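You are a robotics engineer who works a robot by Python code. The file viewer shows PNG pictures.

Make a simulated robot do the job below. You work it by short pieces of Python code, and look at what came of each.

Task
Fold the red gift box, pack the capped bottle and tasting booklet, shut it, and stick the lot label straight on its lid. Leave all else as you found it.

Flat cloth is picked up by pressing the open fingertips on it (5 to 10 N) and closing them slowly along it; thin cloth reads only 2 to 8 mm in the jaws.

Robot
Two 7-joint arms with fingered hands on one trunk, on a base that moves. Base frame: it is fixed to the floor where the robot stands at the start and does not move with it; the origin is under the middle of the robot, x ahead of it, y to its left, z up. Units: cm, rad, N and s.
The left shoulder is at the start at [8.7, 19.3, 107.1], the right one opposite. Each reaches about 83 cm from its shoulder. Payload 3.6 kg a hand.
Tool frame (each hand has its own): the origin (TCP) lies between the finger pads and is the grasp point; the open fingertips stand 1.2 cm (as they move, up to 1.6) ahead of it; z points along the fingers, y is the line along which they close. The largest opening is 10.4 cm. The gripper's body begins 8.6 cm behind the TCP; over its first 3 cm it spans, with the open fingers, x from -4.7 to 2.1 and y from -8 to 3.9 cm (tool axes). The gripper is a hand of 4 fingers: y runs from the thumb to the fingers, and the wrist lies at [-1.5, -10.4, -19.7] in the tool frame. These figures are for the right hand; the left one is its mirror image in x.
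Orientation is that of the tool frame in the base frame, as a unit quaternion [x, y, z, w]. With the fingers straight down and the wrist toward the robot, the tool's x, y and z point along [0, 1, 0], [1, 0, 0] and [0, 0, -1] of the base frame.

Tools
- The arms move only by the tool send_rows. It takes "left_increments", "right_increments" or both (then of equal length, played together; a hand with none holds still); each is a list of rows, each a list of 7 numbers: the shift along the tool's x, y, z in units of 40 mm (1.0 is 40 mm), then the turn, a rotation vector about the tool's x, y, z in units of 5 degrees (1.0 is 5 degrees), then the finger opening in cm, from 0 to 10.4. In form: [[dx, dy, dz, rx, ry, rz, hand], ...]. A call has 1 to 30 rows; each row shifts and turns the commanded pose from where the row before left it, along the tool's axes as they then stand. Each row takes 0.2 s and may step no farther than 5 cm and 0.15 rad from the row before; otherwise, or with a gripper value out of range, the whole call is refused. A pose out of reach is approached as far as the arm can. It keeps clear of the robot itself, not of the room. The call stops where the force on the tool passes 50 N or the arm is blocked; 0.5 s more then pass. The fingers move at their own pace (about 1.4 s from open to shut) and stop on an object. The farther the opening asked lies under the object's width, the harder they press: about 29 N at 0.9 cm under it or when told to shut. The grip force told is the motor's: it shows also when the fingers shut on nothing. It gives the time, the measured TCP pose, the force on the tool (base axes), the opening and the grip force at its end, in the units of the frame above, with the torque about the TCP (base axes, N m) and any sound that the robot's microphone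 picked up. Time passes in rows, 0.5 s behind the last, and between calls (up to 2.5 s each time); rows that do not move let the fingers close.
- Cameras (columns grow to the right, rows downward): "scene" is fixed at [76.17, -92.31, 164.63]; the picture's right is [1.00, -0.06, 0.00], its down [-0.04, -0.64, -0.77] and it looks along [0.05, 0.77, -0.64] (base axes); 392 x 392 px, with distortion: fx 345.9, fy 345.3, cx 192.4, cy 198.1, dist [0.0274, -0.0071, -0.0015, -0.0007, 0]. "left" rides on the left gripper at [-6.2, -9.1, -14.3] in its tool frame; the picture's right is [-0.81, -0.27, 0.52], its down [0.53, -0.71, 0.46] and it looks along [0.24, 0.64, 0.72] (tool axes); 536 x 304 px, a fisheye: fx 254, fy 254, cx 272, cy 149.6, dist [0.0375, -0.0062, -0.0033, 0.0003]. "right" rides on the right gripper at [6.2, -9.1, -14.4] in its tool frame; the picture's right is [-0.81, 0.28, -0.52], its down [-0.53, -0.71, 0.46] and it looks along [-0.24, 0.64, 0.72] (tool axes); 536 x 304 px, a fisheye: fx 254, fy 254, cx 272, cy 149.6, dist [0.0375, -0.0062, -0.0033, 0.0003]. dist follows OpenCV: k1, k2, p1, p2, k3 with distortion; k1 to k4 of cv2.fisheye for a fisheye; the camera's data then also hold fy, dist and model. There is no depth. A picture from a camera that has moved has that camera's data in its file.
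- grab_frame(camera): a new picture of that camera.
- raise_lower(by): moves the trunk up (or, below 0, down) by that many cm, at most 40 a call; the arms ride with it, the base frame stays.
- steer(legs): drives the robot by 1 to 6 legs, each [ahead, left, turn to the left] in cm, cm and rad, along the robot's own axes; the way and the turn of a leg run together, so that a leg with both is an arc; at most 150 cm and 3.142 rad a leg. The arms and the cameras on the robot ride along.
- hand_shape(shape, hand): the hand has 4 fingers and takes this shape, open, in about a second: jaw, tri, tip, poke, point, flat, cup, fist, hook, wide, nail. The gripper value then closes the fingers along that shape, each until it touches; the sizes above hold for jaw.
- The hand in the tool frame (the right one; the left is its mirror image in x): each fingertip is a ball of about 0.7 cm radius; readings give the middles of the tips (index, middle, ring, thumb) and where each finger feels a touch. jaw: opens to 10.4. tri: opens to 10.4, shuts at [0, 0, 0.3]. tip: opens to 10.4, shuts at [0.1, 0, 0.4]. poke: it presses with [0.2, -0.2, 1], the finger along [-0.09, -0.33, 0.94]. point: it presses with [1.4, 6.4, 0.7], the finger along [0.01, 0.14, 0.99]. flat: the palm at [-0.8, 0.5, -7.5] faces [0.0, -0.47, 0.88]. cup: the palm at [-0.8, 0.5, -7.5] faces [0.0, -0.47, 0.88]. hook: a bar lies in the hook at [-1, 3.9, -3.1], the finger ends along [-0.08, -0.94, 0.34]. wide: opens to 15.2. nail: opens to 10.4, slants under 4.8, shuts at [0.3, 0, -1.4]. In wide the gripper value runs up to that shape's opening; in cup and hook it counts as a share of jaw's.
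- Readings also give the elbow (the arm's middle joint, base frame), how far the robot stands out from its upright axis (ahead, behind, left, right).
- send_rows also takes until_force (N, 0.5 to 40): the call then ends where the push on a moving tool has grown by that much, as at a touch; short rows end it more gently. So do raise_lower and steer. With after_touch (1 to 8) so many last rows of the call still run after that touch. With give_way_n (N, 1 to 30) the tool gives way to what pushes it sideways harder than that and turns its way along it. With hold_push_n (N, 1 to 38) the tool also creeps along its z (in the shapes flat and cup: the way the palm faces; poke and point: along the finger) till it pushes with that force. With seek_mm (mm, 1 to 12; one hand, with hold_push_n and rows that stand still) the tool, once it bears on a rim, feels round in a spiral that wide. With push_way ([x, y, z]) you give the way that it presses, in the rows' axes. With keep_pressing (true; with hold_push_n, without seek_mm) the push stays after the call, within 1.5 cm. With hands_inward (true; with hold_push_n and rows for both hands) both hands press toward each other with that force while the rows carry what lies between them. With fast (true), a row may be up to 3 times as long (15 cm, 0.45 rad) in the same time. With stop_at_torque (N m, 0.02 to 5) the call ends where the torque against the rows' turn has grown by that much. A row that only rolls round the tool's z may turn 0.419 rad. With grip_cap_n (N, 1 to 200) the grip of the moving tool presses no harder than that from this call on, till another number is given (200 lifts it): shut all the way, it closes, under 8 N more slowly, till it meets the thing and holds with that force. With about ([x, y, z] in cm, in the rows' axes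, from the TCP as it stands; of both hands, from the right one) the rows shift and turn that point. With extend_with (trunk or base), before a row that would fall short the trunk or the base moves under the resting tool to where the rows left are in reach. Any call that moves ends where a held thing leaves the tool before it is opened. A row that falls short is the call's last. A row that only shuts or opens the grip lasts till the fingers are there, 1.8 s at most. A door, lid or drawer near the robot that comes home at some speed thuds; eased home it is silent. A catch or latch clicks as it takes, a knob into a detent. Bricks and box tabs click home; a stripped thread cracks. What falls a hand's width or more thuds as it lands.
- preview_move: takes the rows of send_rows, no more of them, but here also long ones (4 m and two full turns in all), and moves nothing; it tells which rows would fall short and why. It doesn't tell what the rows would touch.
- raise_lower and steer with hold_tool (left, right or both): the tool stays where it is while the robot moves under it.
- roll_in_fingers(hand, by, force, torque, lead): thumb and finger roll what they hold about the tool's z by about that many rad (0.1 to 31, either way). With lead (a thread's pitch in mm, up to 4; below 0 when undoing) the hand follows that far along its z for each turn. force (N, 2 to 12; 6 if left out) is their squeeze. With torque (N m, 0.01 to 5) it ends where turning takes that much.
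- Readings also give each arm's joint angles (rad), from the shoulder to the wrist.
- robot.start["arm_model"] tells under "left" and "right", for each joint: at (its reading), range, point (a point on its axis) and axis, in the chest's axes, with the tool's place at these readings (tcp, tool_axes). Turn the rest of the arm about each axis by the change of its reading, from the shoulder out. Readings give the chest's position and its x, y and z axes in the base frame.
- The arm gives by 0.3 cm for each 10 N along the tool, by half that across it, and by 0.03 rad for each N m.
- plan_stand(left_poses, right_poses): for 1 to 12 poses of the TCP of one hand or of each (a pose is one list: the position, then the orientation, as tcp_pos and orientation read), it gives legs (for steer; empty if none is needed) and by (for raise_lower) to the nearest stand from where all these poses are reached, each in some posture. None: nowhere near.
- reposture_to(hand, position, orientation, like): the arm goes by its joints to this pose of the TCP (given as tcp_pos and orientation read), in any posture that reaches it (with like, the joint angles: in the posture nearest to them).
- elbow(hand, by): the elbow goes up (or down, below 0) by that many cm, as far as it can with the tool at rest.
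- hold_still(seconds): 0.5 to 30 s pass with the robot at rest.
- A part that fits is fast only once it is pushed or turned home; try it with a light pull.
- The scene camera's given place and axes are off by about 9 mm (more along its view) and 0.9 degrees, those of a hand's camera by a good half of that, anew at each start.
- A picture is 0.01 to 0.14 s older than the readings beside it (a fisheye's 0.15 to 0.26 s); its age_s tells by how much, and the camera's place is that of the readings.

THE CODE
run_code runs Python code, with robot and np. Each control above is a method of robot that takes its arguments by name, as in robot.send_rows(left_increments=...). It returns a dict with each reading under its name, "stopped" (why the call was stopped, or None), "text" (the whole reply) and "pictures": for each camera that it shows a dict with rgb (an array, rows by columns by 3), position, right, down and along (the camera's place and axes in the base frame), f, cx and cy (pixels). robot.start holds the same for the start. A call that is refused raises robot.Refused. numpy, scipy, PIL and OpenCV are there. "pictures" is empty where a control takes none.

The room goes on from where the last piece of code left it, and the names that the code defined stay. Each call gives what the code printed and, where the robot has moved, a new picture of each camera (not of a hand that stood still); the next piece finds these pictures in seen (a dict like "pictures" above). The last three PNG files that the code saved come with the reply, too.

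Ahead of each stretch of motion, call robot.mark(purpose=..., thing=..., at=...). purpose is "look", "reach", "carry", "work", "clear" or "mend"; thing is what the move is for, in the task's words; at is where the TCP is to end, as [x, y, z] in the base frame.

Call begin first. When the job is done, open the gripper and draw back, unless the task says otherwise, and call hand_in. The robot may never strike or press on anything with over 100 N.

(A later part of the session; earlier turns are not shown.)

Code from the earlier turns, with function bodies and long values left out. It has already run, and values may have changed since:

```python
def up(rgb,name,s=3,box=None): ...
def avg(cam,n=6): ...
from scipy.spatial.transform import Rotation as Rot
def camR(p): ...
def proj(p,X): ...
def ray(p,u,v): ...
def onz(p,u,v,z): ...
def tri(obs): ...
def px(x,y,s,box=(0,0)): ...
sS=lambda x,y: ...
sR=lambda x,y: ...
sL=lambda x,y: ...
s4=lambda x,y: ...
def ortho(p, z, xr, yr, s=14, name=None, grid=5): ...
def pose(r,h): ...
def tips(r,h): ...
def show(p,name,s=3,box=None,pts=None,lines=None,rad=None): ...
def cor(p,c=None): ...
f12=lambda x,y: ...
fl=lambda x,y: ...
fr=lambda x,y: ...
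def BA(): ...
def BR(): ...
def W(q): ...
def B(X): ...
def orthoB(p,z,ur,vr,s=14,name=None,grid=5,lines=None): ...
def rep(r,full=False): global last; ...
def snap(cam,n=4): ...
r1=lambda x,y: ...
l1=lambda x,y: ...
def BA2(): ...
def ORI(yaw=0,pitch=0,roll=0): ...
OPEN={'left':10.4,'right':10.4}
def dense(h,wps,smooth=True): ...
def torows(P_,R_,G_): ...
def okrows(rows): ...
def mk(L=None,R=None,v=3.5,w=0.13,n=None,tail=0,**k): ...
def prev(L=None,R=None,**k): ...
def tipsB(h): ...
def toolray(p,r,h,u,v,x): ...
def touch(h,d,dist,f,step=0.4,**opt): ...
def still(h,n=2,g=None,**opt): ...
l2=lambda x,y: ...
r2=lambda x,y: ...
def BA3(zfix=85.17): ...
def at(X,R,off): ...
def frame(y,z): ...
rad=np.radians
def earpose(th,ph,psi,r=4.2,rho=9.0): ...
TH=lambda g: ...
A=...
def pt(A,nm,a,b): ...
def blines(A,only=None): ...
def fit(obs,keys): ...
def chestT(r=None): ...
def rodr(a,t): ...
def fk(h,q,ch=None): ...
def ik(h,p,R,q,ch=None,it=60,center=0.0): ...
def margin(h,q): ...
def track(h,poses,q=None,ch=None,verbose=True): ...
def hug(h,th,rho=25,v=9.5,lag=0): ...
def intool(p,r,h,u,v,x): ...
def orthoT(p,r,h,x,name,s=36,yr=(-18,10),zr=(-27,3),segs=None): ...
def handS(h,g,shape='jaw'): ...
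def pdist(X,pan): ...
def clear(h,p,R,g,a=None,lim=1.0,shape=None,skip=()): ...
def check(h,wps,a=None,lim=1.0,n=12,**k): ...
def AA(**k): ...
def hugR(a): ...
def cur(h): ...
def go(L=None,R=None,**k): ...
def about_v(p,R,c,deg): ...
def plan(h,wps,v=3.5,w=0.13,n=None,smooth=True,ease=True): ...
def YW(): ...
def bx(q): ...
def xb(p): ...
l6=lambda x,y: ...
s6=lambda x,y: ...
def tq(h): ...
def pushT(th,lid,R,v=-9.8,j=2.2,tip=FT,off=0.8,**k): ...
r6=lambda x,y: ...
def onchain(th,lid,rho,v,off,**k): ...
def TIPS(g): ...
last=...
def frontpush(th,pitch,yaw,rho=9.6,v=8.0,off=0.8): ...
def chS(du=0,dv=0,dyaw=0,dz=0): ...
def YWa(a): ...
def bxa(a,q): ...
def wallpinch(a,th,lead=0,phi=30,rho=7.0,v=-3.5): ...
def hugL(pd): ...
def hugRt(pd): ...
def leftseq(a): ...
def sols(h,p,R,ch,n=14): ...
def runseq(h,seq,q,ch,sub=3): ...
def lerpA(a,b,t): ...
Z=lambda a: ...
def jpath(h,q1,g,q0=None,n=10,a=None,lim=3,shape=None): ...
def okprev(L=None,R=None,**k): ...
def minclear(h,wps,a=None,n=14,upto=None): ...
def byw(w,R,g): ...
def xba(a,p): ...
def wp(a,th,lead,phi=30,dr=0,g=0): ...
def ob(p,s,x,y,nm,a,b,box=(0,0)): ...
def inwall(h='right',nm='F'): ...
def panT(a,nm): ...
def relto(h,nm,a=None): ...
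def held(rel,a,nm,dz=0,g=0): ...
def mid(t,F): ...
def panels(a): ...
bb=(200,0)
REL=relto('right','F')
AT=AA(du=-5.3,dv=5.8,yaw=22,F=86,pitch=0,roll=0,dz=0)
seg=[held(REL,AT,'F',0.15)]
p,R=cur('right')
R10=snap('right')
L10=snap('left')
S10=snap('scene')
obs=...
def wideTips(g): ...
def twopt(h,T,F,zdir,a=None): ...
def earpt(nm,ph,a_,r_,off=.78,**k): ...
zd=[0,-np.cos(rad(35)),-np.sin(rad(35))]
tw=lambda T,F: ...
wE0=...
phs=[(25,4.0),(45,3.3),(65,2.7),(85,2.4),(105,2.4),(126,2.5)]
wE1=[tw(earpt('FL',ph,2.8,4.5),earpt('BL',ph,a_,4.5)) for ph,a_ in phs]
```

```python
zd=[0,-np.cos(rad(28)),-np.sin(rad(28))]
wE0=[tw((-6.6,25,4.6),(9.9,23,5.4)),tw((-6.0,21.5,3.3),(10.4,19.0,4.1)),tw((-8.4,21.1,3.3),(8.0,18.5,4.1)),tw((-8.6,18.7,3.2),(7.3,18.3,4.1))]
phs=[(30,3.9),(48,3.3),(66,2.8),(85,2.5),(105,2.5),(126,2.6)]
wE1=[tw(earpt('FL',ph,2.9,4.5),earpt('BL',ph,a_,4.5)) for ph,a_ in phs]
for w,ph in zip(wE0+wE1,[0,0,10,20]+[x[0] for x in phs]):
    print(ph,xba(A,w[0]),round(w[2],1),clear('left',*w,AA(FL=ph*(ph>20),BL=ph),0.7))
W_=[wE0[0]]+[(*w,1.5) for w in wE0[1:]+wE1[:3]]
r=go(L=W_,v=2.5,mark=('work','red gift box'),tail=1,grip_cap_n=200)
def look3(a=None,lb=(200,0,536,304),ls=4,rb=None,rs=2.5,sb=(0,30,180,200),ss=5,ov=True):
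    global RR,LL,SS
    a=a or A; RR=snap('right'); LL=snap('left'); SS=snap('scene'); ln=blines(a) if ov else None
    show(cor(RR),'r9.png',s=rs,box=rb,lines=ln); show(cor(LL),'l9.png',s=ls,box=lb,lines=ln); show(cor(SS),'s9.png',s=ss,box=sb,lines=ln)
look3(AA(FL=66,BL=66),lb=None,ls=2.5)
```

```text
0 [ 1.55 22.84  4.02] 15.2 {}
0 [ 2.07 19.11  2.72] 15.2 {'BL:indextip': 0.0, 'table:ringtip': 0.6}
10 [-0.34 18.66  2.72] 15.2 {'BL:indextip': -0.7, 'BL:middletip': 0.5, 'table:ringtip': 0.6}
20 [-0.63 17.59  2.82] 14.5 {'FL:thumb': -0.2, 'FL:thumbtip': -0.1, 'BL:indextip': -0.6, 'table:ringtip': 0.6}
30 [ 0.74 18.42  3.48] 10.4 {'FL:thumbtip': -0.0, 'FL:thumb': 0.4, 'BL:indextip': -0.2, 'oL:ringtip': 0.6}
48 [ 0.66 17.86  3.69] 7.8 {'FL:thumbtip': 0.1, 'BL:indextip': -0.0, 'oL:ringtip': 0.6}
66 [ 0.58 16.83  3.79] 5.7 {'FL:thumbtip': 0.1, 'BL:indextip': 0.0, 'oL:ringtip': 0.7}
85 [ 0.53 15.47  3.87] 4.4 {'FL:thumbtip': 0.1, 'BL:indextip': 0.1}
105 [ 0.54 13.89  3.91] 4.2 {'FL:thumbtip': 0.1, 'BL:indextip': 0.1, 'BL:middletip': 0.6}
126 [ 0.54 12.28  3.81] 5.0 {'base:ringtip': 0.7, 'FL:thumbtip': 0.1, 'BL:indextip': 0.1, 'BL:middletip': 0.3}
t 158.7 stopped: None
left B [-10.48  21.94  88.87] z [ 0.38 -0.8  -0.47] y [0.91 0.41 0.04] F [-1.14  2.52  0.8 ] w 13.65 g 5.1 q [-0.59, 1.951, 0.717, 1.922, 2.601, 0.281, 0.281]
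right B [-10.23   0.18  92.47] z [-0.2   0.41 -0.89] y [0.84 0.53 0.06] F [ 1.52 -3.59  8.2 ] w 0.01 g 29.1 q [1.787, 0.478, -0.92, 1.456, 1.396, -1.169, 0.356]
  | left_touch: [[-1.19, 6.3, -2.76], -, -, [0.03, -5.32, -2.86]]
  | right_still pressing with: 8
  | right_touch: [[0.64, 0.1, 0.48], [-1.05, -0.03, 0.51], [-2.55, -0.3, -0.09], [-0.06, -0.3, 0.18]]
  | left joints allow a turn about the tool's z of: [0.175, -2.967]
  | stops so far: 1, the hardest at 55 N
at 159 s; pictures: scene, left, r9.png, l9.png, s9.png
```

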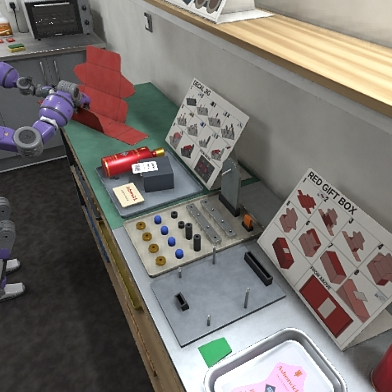

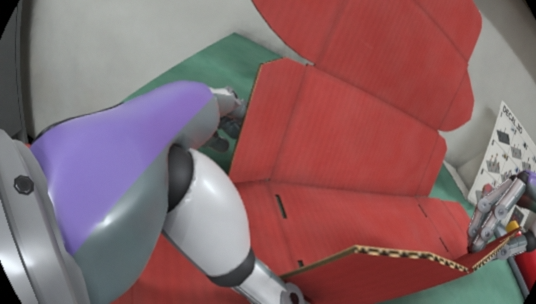

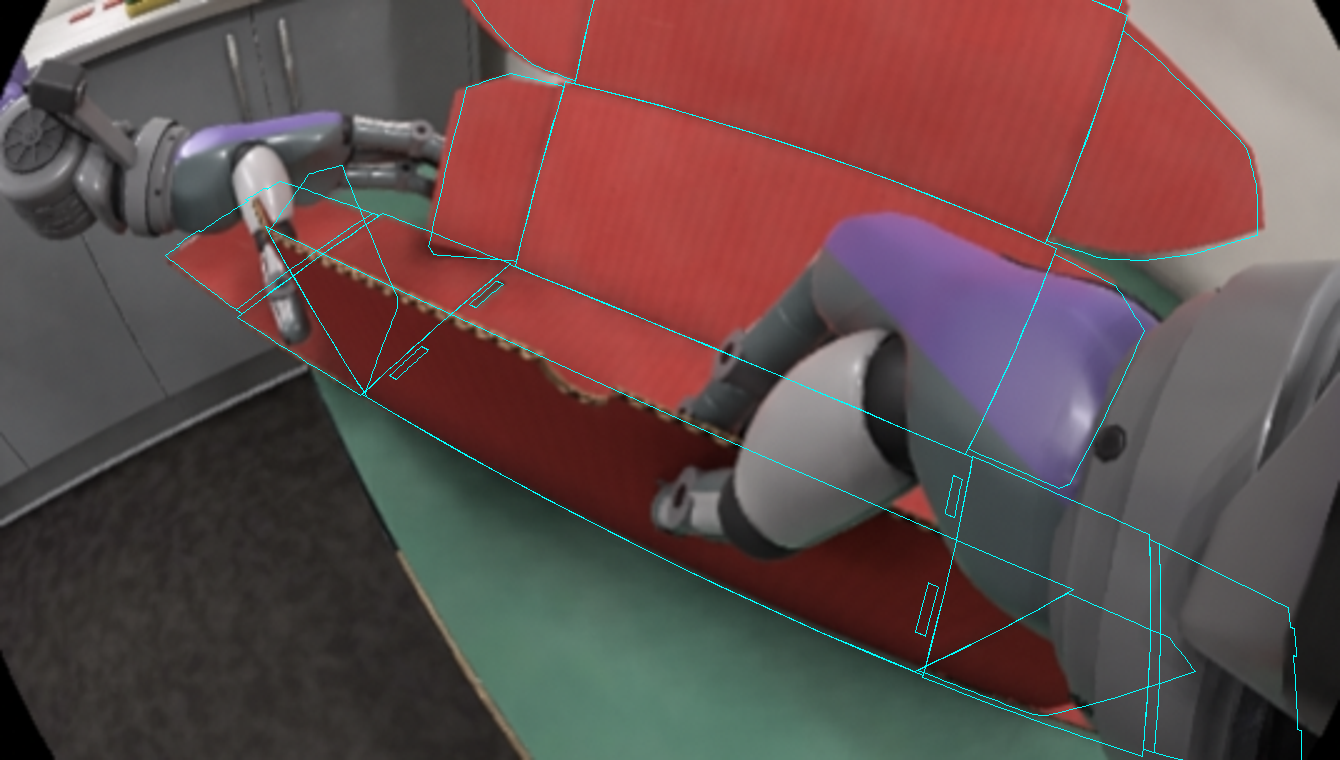

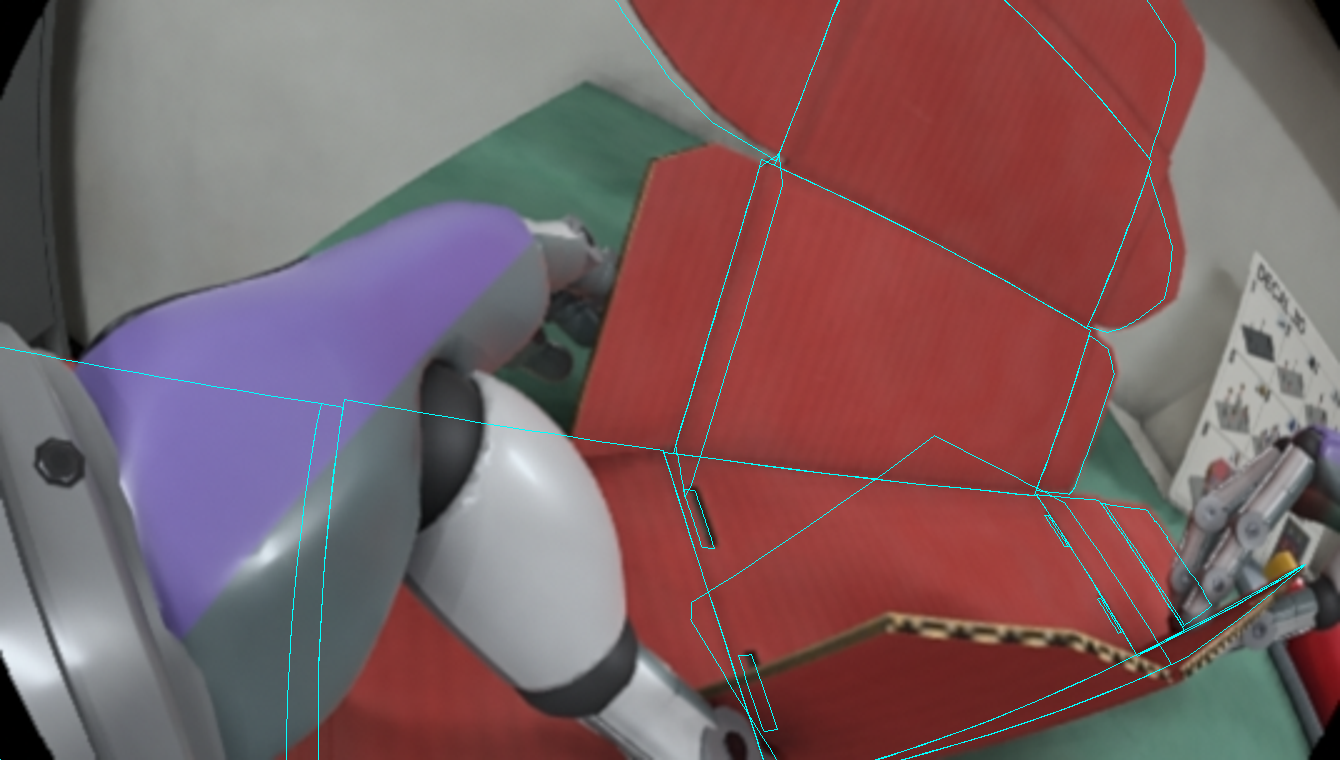

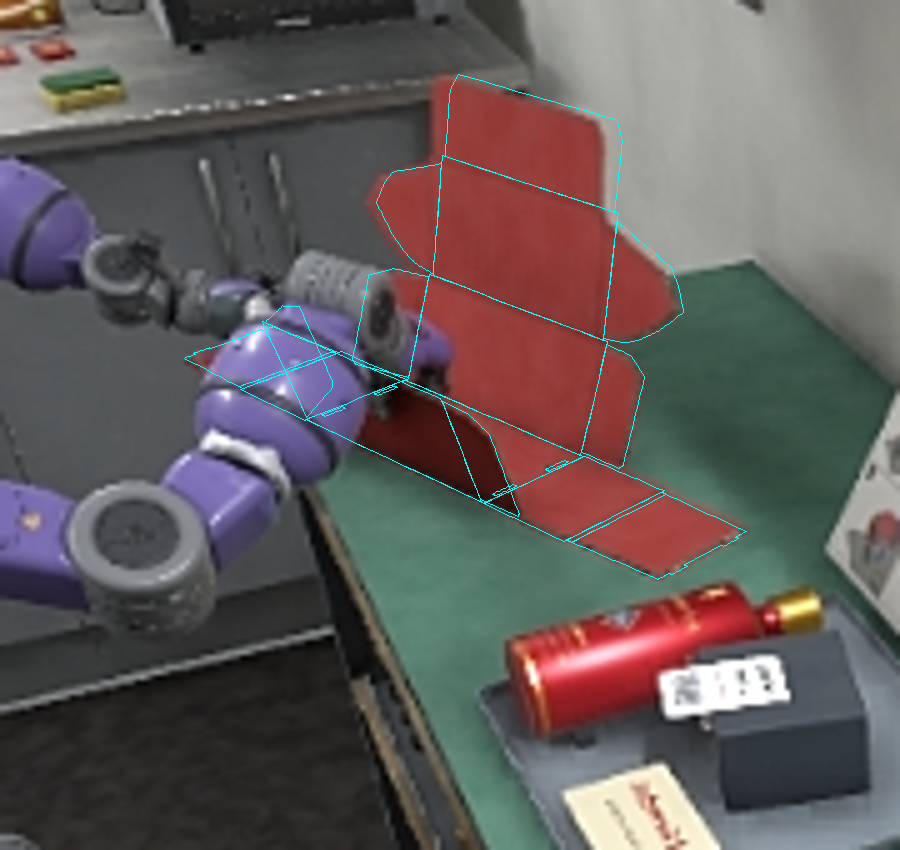

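```python
print(last['left_fingertips'])
r=still('left',1,g=5.7); print(last['left_fingertips'])
look3(AA(FL=40,BL=40),lb=None,ls=2,rs=2,ov=False)
```

```text
[[-0.63, 7.33, -0.74], [1.07, 7.49, -0.69], [2.66, 7.11, -0.66], [0.23, -7.25, -0.54]]
t 159.4 stopped: None
left B [-10.61  21.99  88.85] z [ 0.38 -0.8  -0.47] y [0.91 0.42 0.04] F [0.01 1.43 0.5 ] w 13.19 g 5.4 q [-0.59, 1.953, 0.716, 1.922, 2.604, 0.279, 0.278]
right B [-10.23   0.18  92.47] z [-0.2   0.41 -0.89] y [0.84 0.53 0.06] F [ 0.41 -3.84  7.2 ] w 0.01 g 28.7 q [1.787, 0.478, -0.92, 1.456, 1.396, -1.169, 0.356]
  | left_mean force: [-2.03, 1.16, -0.1]
  | left_touch: [[-1.25, 5.93, -2.77], -, -, [0.12, -5.32, -2.78]]
  | right_mean force: [2.15, -2.89, 8.07]
  | right_still pressing with: 8
  | right_touch: [[0.63, 0.11, 0.52], [-1.08, 0.03, 0.46], [-2.63, -0.33, -0.09], [0.0, -0.34, 0.17]]
  | left joints allow a turn about the tool's z of: [0.175, -2.967]
  | stops so far: 1, the hardest at 55 N
[[-0.61, 6.95, -0.47], [1.12, 7.17, -0.42], [2.73, 6.81, -0.48], [0.21, -7.03, -0.43]]
at 159 s; pictures: scene, left, r9.png, l9.png, s9.png
```

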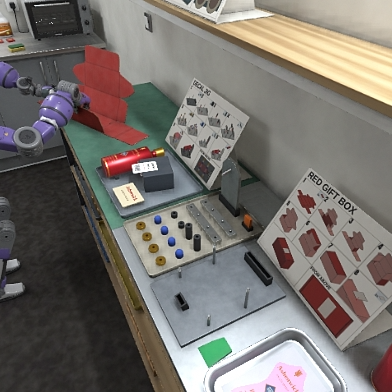

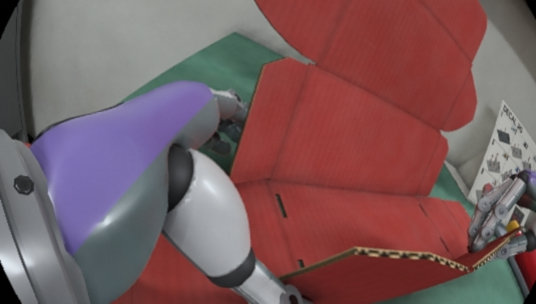

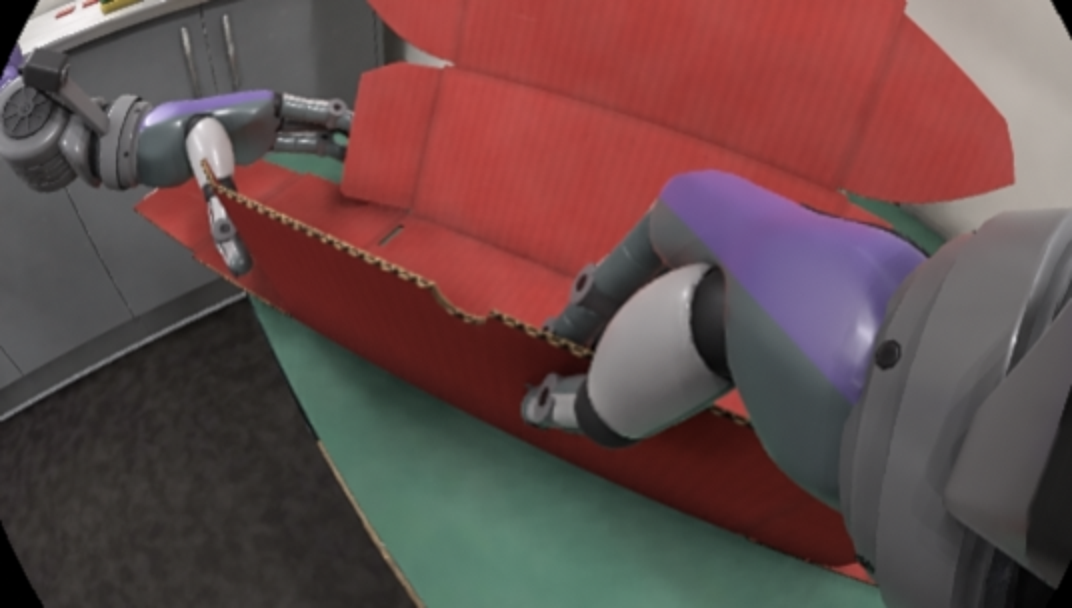

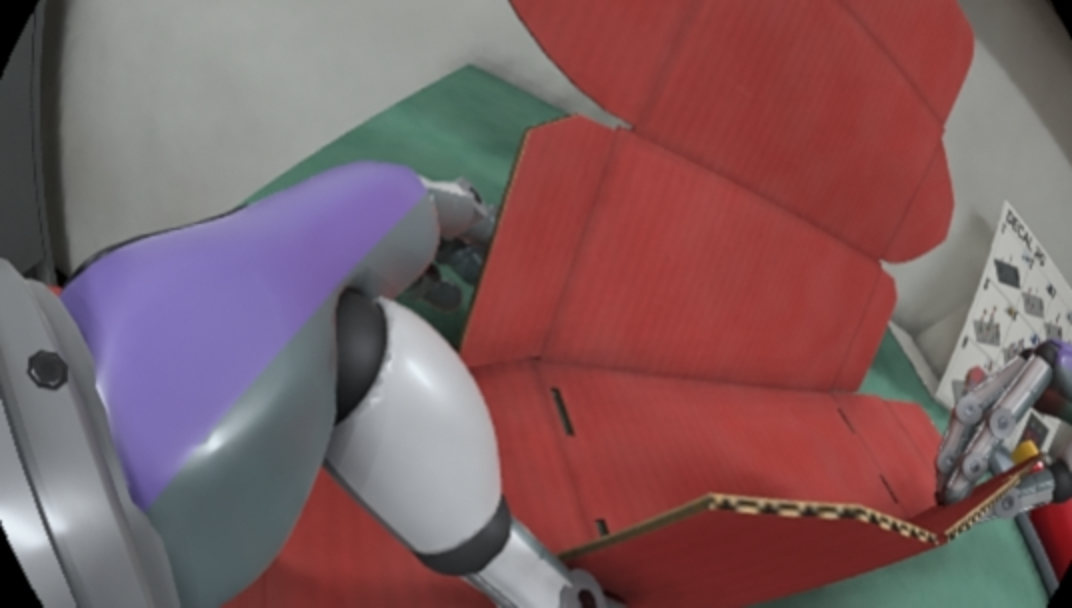

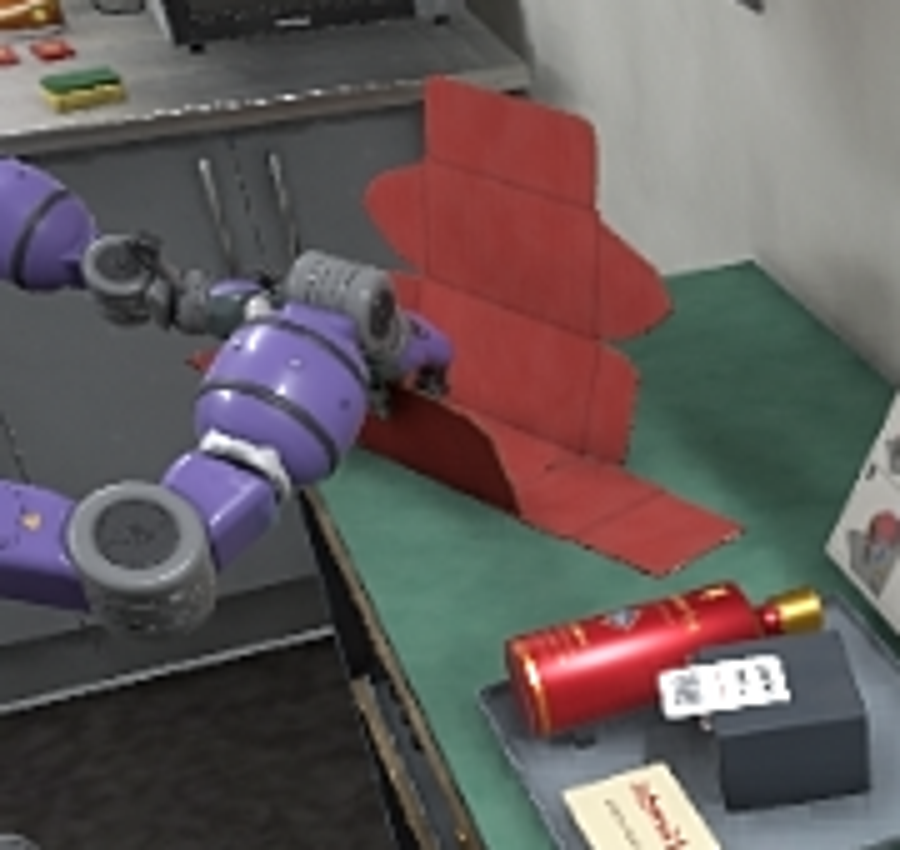

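```python
def rock(h,who,X,psi,zo,g=13.2,pd=28):
    "who: 'F' index or 'T' thumb at X (box-local); psi: yaw of the thumb-to-index line; zo: height of the other tip"
    X=np.array(X,float); sv=1 if h=='left' else -1; L_=np.sqrt((g+1.44)**2+.38); dz=zo-X[2]; Lh=np.sqrt(L_**2-dz**2); d=np.array([np.cos(rad(psi)),sv*np.sin(rad(psi)),0])*Lh
    T,F=(X-d+[0,0,dz],X) if who=='F' else (X,X+d+[0,0,dz])
    z=np.array([np.sin(rad(psi))*np.cos(rad(pd)),-sv*np.cos(rad(psi))*np.cos(rad(pd)),-np.sin(rad(pd))])
    p,R,_=twopt(h,T,F,z); return (p,R,g)
A.update(FL=15,BL=18)
bk=[(38,3.6,-8),(58,3.1,-14),(80,2.6,-20),(102,2.6,-25),(116,2.7,-28),(128,2.8,-30)]
wB=[rock('left','F',earpt('BL',ph,a_,4.5),ps,3.5) for ph,a_,ps in bk]
wB2=[rock('left','F',earpt('BL',ph,a_,4.5),ps,3.5) for ph,a_,ps in[(95,2.7,-24),(62,3.2,-14)]]
fr_=[(18,2),(42,10),(68,16),(95,23),(112,27),(127,31)]
wF_=[rock('left','T',earpt('FL',ph,3.2,4.5),ps,4.6) for ph,ps in fr_]
for w,(ph,_,_) in zip(wB,bk): print('B',ph,xba(A,w[0]),clear('left',*w,AA(BL=ph),0.9))
for w,(ph,_) in zip(wF_,fr_): print('F',ph,xba(A,w[0]),clear('left',*w,AA(BL=60,FL=ph),0.9))
print(okprev(L=wB)); print(okprev(L=wB+wB2+wF_))
track('left',wB+wB2+wF_)
```

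```text
B 38 [-1.29 18.4   3.26] {'BL:indextip': -0.1, 'oL:ringtip': 0.5, 'table:ringtip': 0.8}
B 58 [-2.52 18.17  3.33] {'BL:indextip': -0.0, 'oL:ringtip': 0.7}
B 80 [-3.37 17.42  3.32] {'BL:indextip': 0.0, 'BL:middletip': 0.8, 'oL:ringtip': 0.6, 'table:ringtip': 0.9}
B 102 [-3.39 16.3   3.38] {'BL:indextip': 0.0, 'BL:middletip': 0.4, 'oL:ringtip': 0.8}
B 116 [-3.04 15.55  3.39] {'base:ringtip': 0.8, 'FL:thumb': 0.8, 'BL:indextip': 0.1, 'BL:middletip': 0.1, 'BL:ringtip': 0.5, 'oL:ringtip': 0.8}
B 128 [-2.57 14.9   3.35] {'base:ringtip': 0.7, 'FL:thumb': 0.1, 'FL:thumbtip': 0.7, 'BL:middletip': -0.2, 'BL:ringtip': -0.2, 'BL:indextip': 0.1}
F 18 [ 1.23 18.13  3.35] {'FL:thumbtip': -0.3, 'FL:thumb': -0.1}
F 42 [ 2.94 18.5   3.5 ] {'FL:thumbtip': -0.0, 'FL:thumb': 0.7}
F 68 [ 4.24 17.8   3.63] {'FL:thumbtip': 0.0}
F 95 [ 4.65 16.64  3.68] {'FL:thumbtip': 0.1}
F 112 [ 4.38 15.77  3.68] {'FL:thumbtip': 0.1}
F 127 [ 3.76 15.11  3.64] {'FL:thumbtip': 0.1}
(True, 10, 'every row is in reach')
(False, 18, 'left hand would fall short: row 17, 18 (row 17: joint 2, 5 at its end (1 is at the shoulder); short by 1.1 cm and 0.087 rad; another posture of the arm reaches the last pose; with extend_with the robot looks for a place from which the rows are in reach)')
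left [-12.76  22.65  88.43] err 0.00 margin 0.07 [-1.08  1.8   1.32  1.85  2.18 -0.07  0.5 ] elbow [-52.34  49.12 105.78] wrist [-27.66  37.39  96.21]
left [-13.81  21.98  88.5 ] err 0.00 margin 0.01 [-1.14  1.8   1.4   1.82  2.68 -0.18 -0.05] elbow [-52.38  49.1  105.34] wrist [-27.17  38.2   96.16]
left [-14.32  20.97  88.49] err 0.00 margin 0.03 [-1.12  1.84  1.38  1.76  2.8  -0.3  -0.2 ] elbow [-51.38  48.74 105.34] wrist [-25.9   38.5   96.17]
left [-13.93  19.92  88.55] err 0.00 margin 0.02 [-1.14  1.89  1.41  1.68  2.84 -0.41 -0.26] elbow [-49.79  48.06 105.03] wrist [-24.    38.39  96.13]
left [-13.32  19.36  88.56] err 0.00 margin 0.01 [-1.14  1.94  1.43  1.62  2.85 -0.48 -0.28] elbow [-48.51  47.43 104.76] wrist [-22.41  38.33  96.13]
left [-12.65  18.92  88.52] err 0.00 margin 0.00 [-1.15  1.98  1.44  1.56  2.84 -0.53 -0.28] elbow [-47.37  46.81 104.52] wrist [-21.03  38.2   96.16]
left [-14.07  20.33  88.6 ] err 0.00 margin 0.01 [-1.14  1.88  1.4   1.7   2.85 -0.39 -0.27] elbow [-50.28  48.28 105.09] wrist [-24.5   38.63  96.11]
left [-13.83  21.71  88.59] err 0.25 margin 0.00 [-1.15  1.81  1.41  1.83  2.69 -0.17 -0.07] elbow [-52.37  49.09 105.29] wrist [-27.24  37.92  96.25]
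left [-10.31  23.33  88.52] err 0.00 margin 0.46 [-0.36  2.11  0.33  1.9   2.21  0.44  0.81] elbow [-46.87  45.65 114.92] wrist [-27.85  35.14  95.78]
left [-8.86 24.31 88.67] err 0.00 margin 0.31 [-0.31  2.25  0.22  1.92  2.46  0.59  0.78] elbow [-44.65  43.2  117.65] wrist [-27.74  33.64  96.19]
left [-7.4  24.14 88.8 ] err 0.00 margin 0.18 [-0.33  2.34  0.22  1.93  2.68  0.67  0.72] elbow [-42.96  41.36 118.61] wrist [-27.04  31.52  96.52]
left [-6.58 23.21 88.85] err 1.20 margin 0.00 [-0.34  2.46  0.23  1.97  2.86  0.81  0.69] elbow [-40.84  38.49 119.88] wrist [-26.95  28.2   96.65]
left [-6.52 22.3  88.85] err 4.55 margin 0.00 [-0.35  2.51  0.25  2.    2.86  0.91  0.66] elbow [-39.82  37.07 120.17] wrist [-27.41  25.86  96.53]
left [-6.84 21.46 88.81] err 8.24 margin 0.00 [-0.5   2.33  0.54  2.06  2.86  1.03  0.33] elbow [-41.08  40.94 115.58] wrist [-28.52  23.36  96.3 ]
at 159 s; pictures: scene
```

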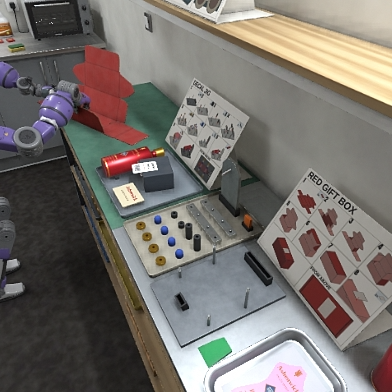

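```python
OPEN['left']=13.2
r=go(L=wB,v=1.6,w=0.08,mark=('work','red gift box')); print(last['left_fingertips'])
look3(AA(FL=18,BL=126),lb=None,ls=2.5,rs=2.5)
```

```text
t 161.7 stopped: None
left B [-12.62  18.77  88.56] z [-0.09 -0.88 -0.46] y [ 0.99 -0.12  0.03] F [-2.51  1.95  1.3 ] w 13.06 g 0.0 q [-1.176, 1.984, 1.475, 1.553, 2.824, -0.534, -0.267]
right B [-10.27   0.2   92.46] z [-0.2   0.41 -0.89] y [0.84 0.53 0.06] F [-0.49 -3.64  8.3 ] w 0.01 g 29.1 q [1.787, 0.478, -0.92, 1.457, 1.396, -1.169, 0.356]
  | left_touch: [-, [1.54, 7.73, -0.33], -, [0.04, -5.55, -2.62]]
  | right_still pressing with: 8
  | right_touch: [[0.71, 0.09, 0.54], [-1.04, -0.02, 0.4], [-2.58, -0.29, -0.08], [-0.02, -0.29, 0.16]]
  | left joints allow a turn about the tool's z of: [0.0, -2.094]
  | stops so far: 1, the hardest at 55 N
[[-0.72, 6.74, -0.47], [1.04, 6.94, -0.39], [2.73, 6.81, -0.48], [0.21, -7.03, -0.43]]
at 162 s; pictures: scene, left, r9.png, l9.png, s9.png
```

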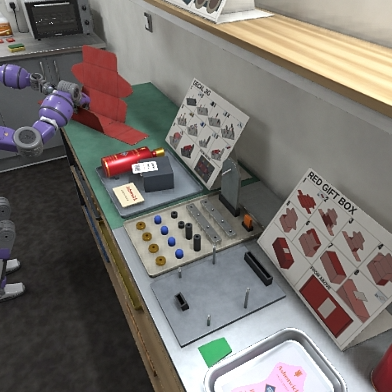

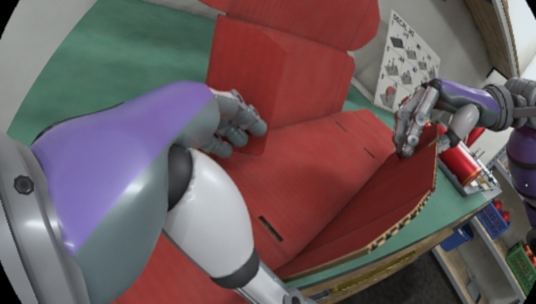

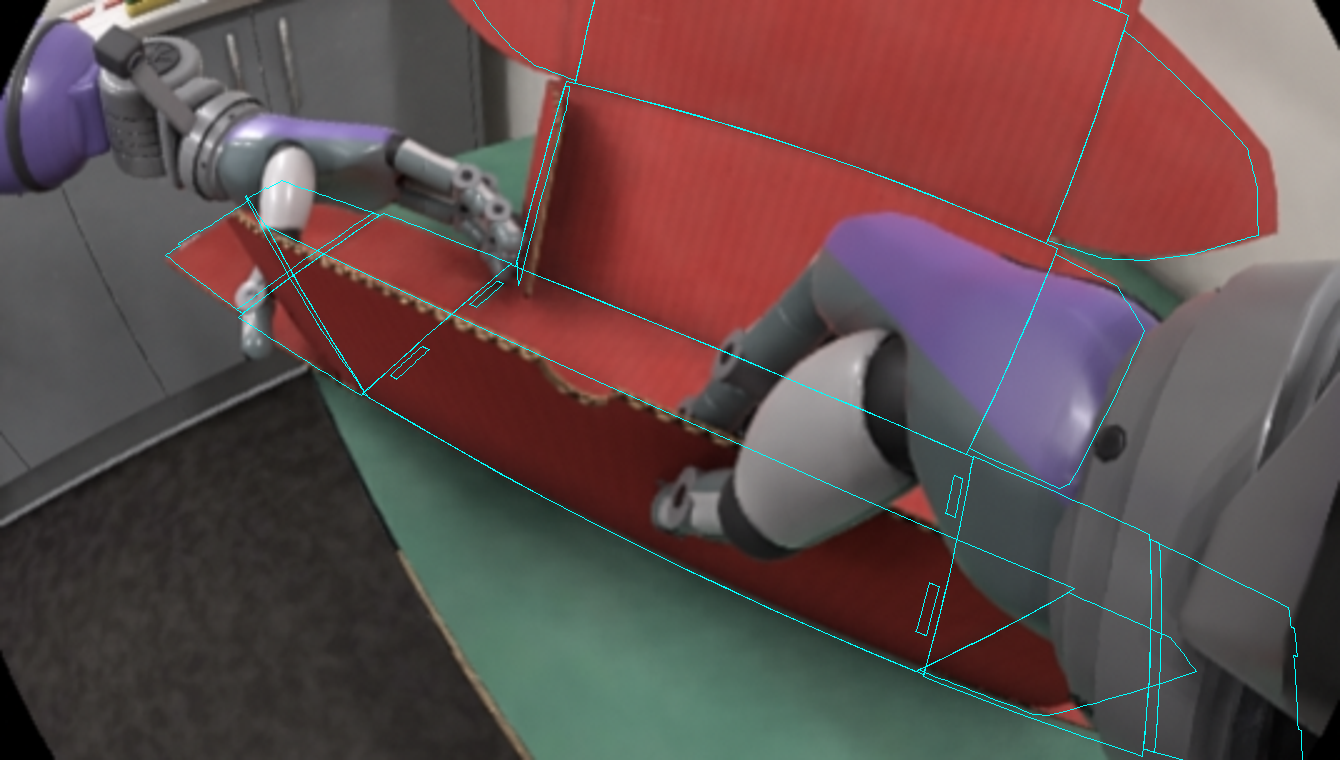

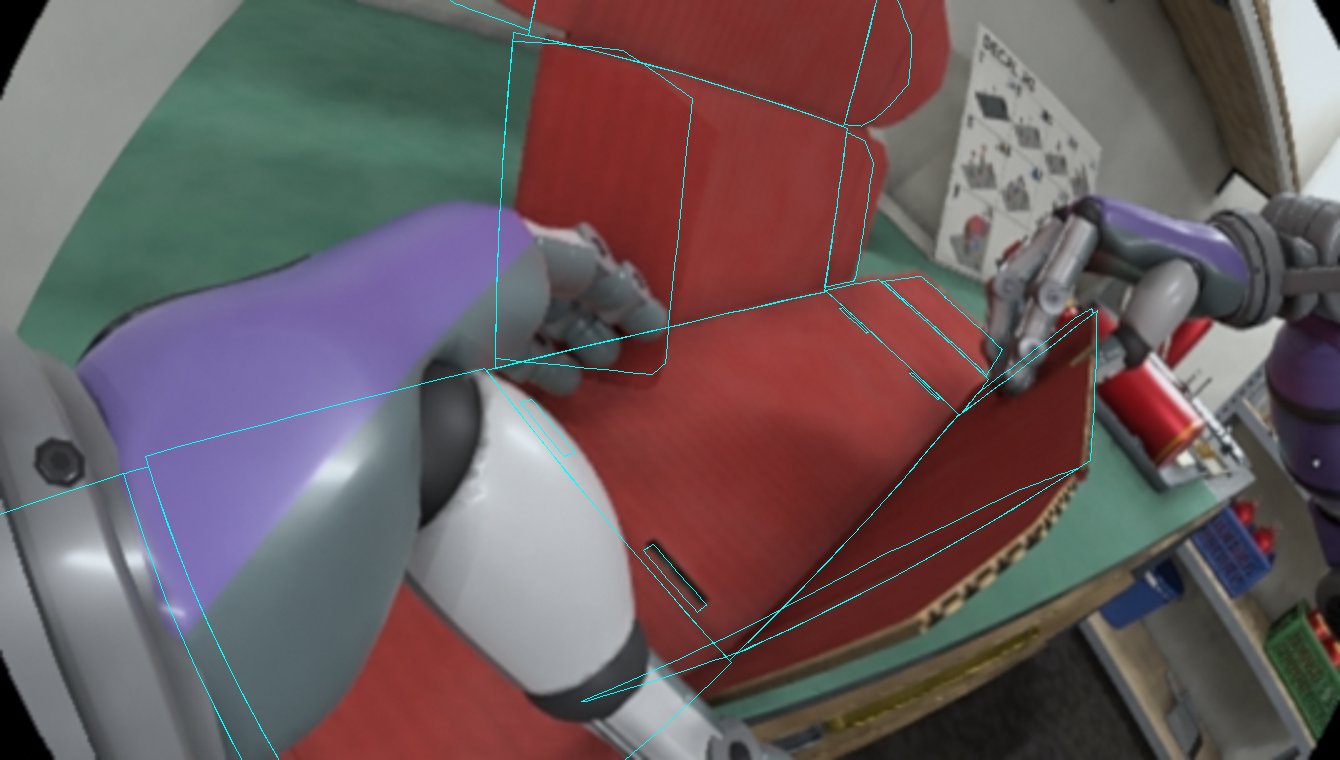

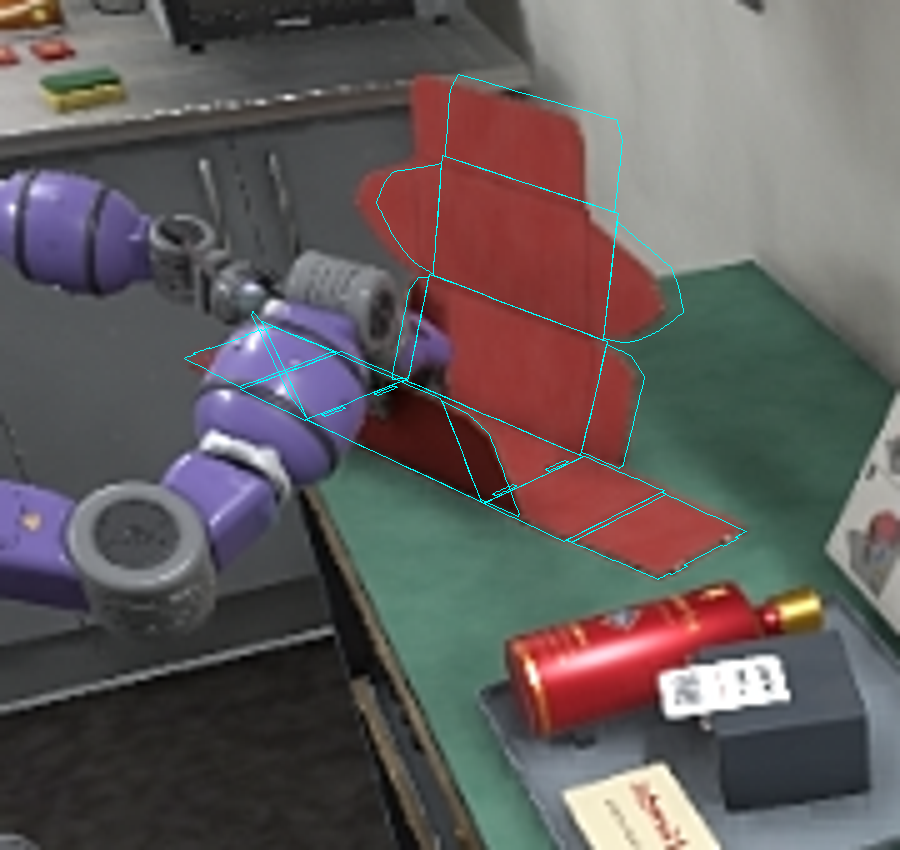

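```python
A.update(FL=6,BL=62,Bk=66)
wB2=[rock('left','F',earpt('BL',ph,a_,4.5),ps,3.5) for ph,a_,ps in[(95,2.7,-24),(58,3.2,-13)]]
fr_=[(14,0),(40,6),(66,9),(92,11),(112,12),(129,12)]
wF_=[rock('left','T',earpt('FL',ph,3.2,4.5),ps,4.6) for ph,ps in fr_]
for w,(ph,_) in zip(wF_,fr_): print('F',ph,xba(A,w[0]),clear('left',*w,AA(BL=62,FL=ph),0.9))
ok=okprev(L=wB2+wF_,v=1.8,w=0.09); print(ok)
if ok[0]:
    r=go(L=wB2+wF_,v=1.8,w=0.09,mark=('work','red gift box')); print(last['left_fingertips'])
    look3(AA(FL=128,BL=62),lb=None,ls=2.5,rs=2.5)
```

```text
F 14 [ 0.91 17.91  3.32] {'FL:thumbtip': -0.4, 'FL:thumb': -0.2}
F 40 [ 2.85 18.07  3.49] {'FL:thumbtip': -0.0, 'FL:thumb': 0.5}
F 66 [ 4.29 17.05  3.62] {'FL:thumbtip': 0.0}
F 92 [ 4.98 15.38  3.68] {'FL:thumbtip': 0.0}
F 112 [ 4.91 13.92  3.68] {'FL:thumbtip': 0.1}
F 129 [ 4.44 12.66  3.64] {'FL:thumbtip': 0.1}
(True, 13, 'every row is in reach')
t 164.8 stopped: None
left B [-5.25 19.69 88.84] z [ 0.51 -0.72 -0.47] y [0.82 0.57 0.01] F [0.9  1.45 0.1 ] w 13.18 g 0.0 q [-0.527, 2.272, 0.553, 1.848, 2.819, 0.557, 0.433]
right B [-10.27   0.22  92.41] z [-0.19  0.42 -0.89] y [0.84 0.53 0.07] F [ 0.55 -2.36  8.5 ] w 0.01 g 28.6 q [1.777, 0.48, -0.92, 1.461, 1.393, -1.161, 0.356]
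  | left_touch: [-, -, -, [-0.58, -8.13, -0.31]]
  | right_still pressing with: 8
  | right_touch: [[0.8, 0.11, 0.47], [-1.02, -0.05, 0.54], [-2.74, -0.32, -0.07], [-0.03, -0.32, 0.15]]
  | left joints allow a turn about the tool's z of: [2.618, 0.0]
  | stops so far: 1, the hardest at 55 N
[[-0.58, 7.19, -0.59], [1.07, 7.36, -0.47], [2.69, 7.36, -0.88], [-0.08, -7.31, -0.65]]
at 165 s; pictures: scene, left, r9.png, l9.png, s9.png
```

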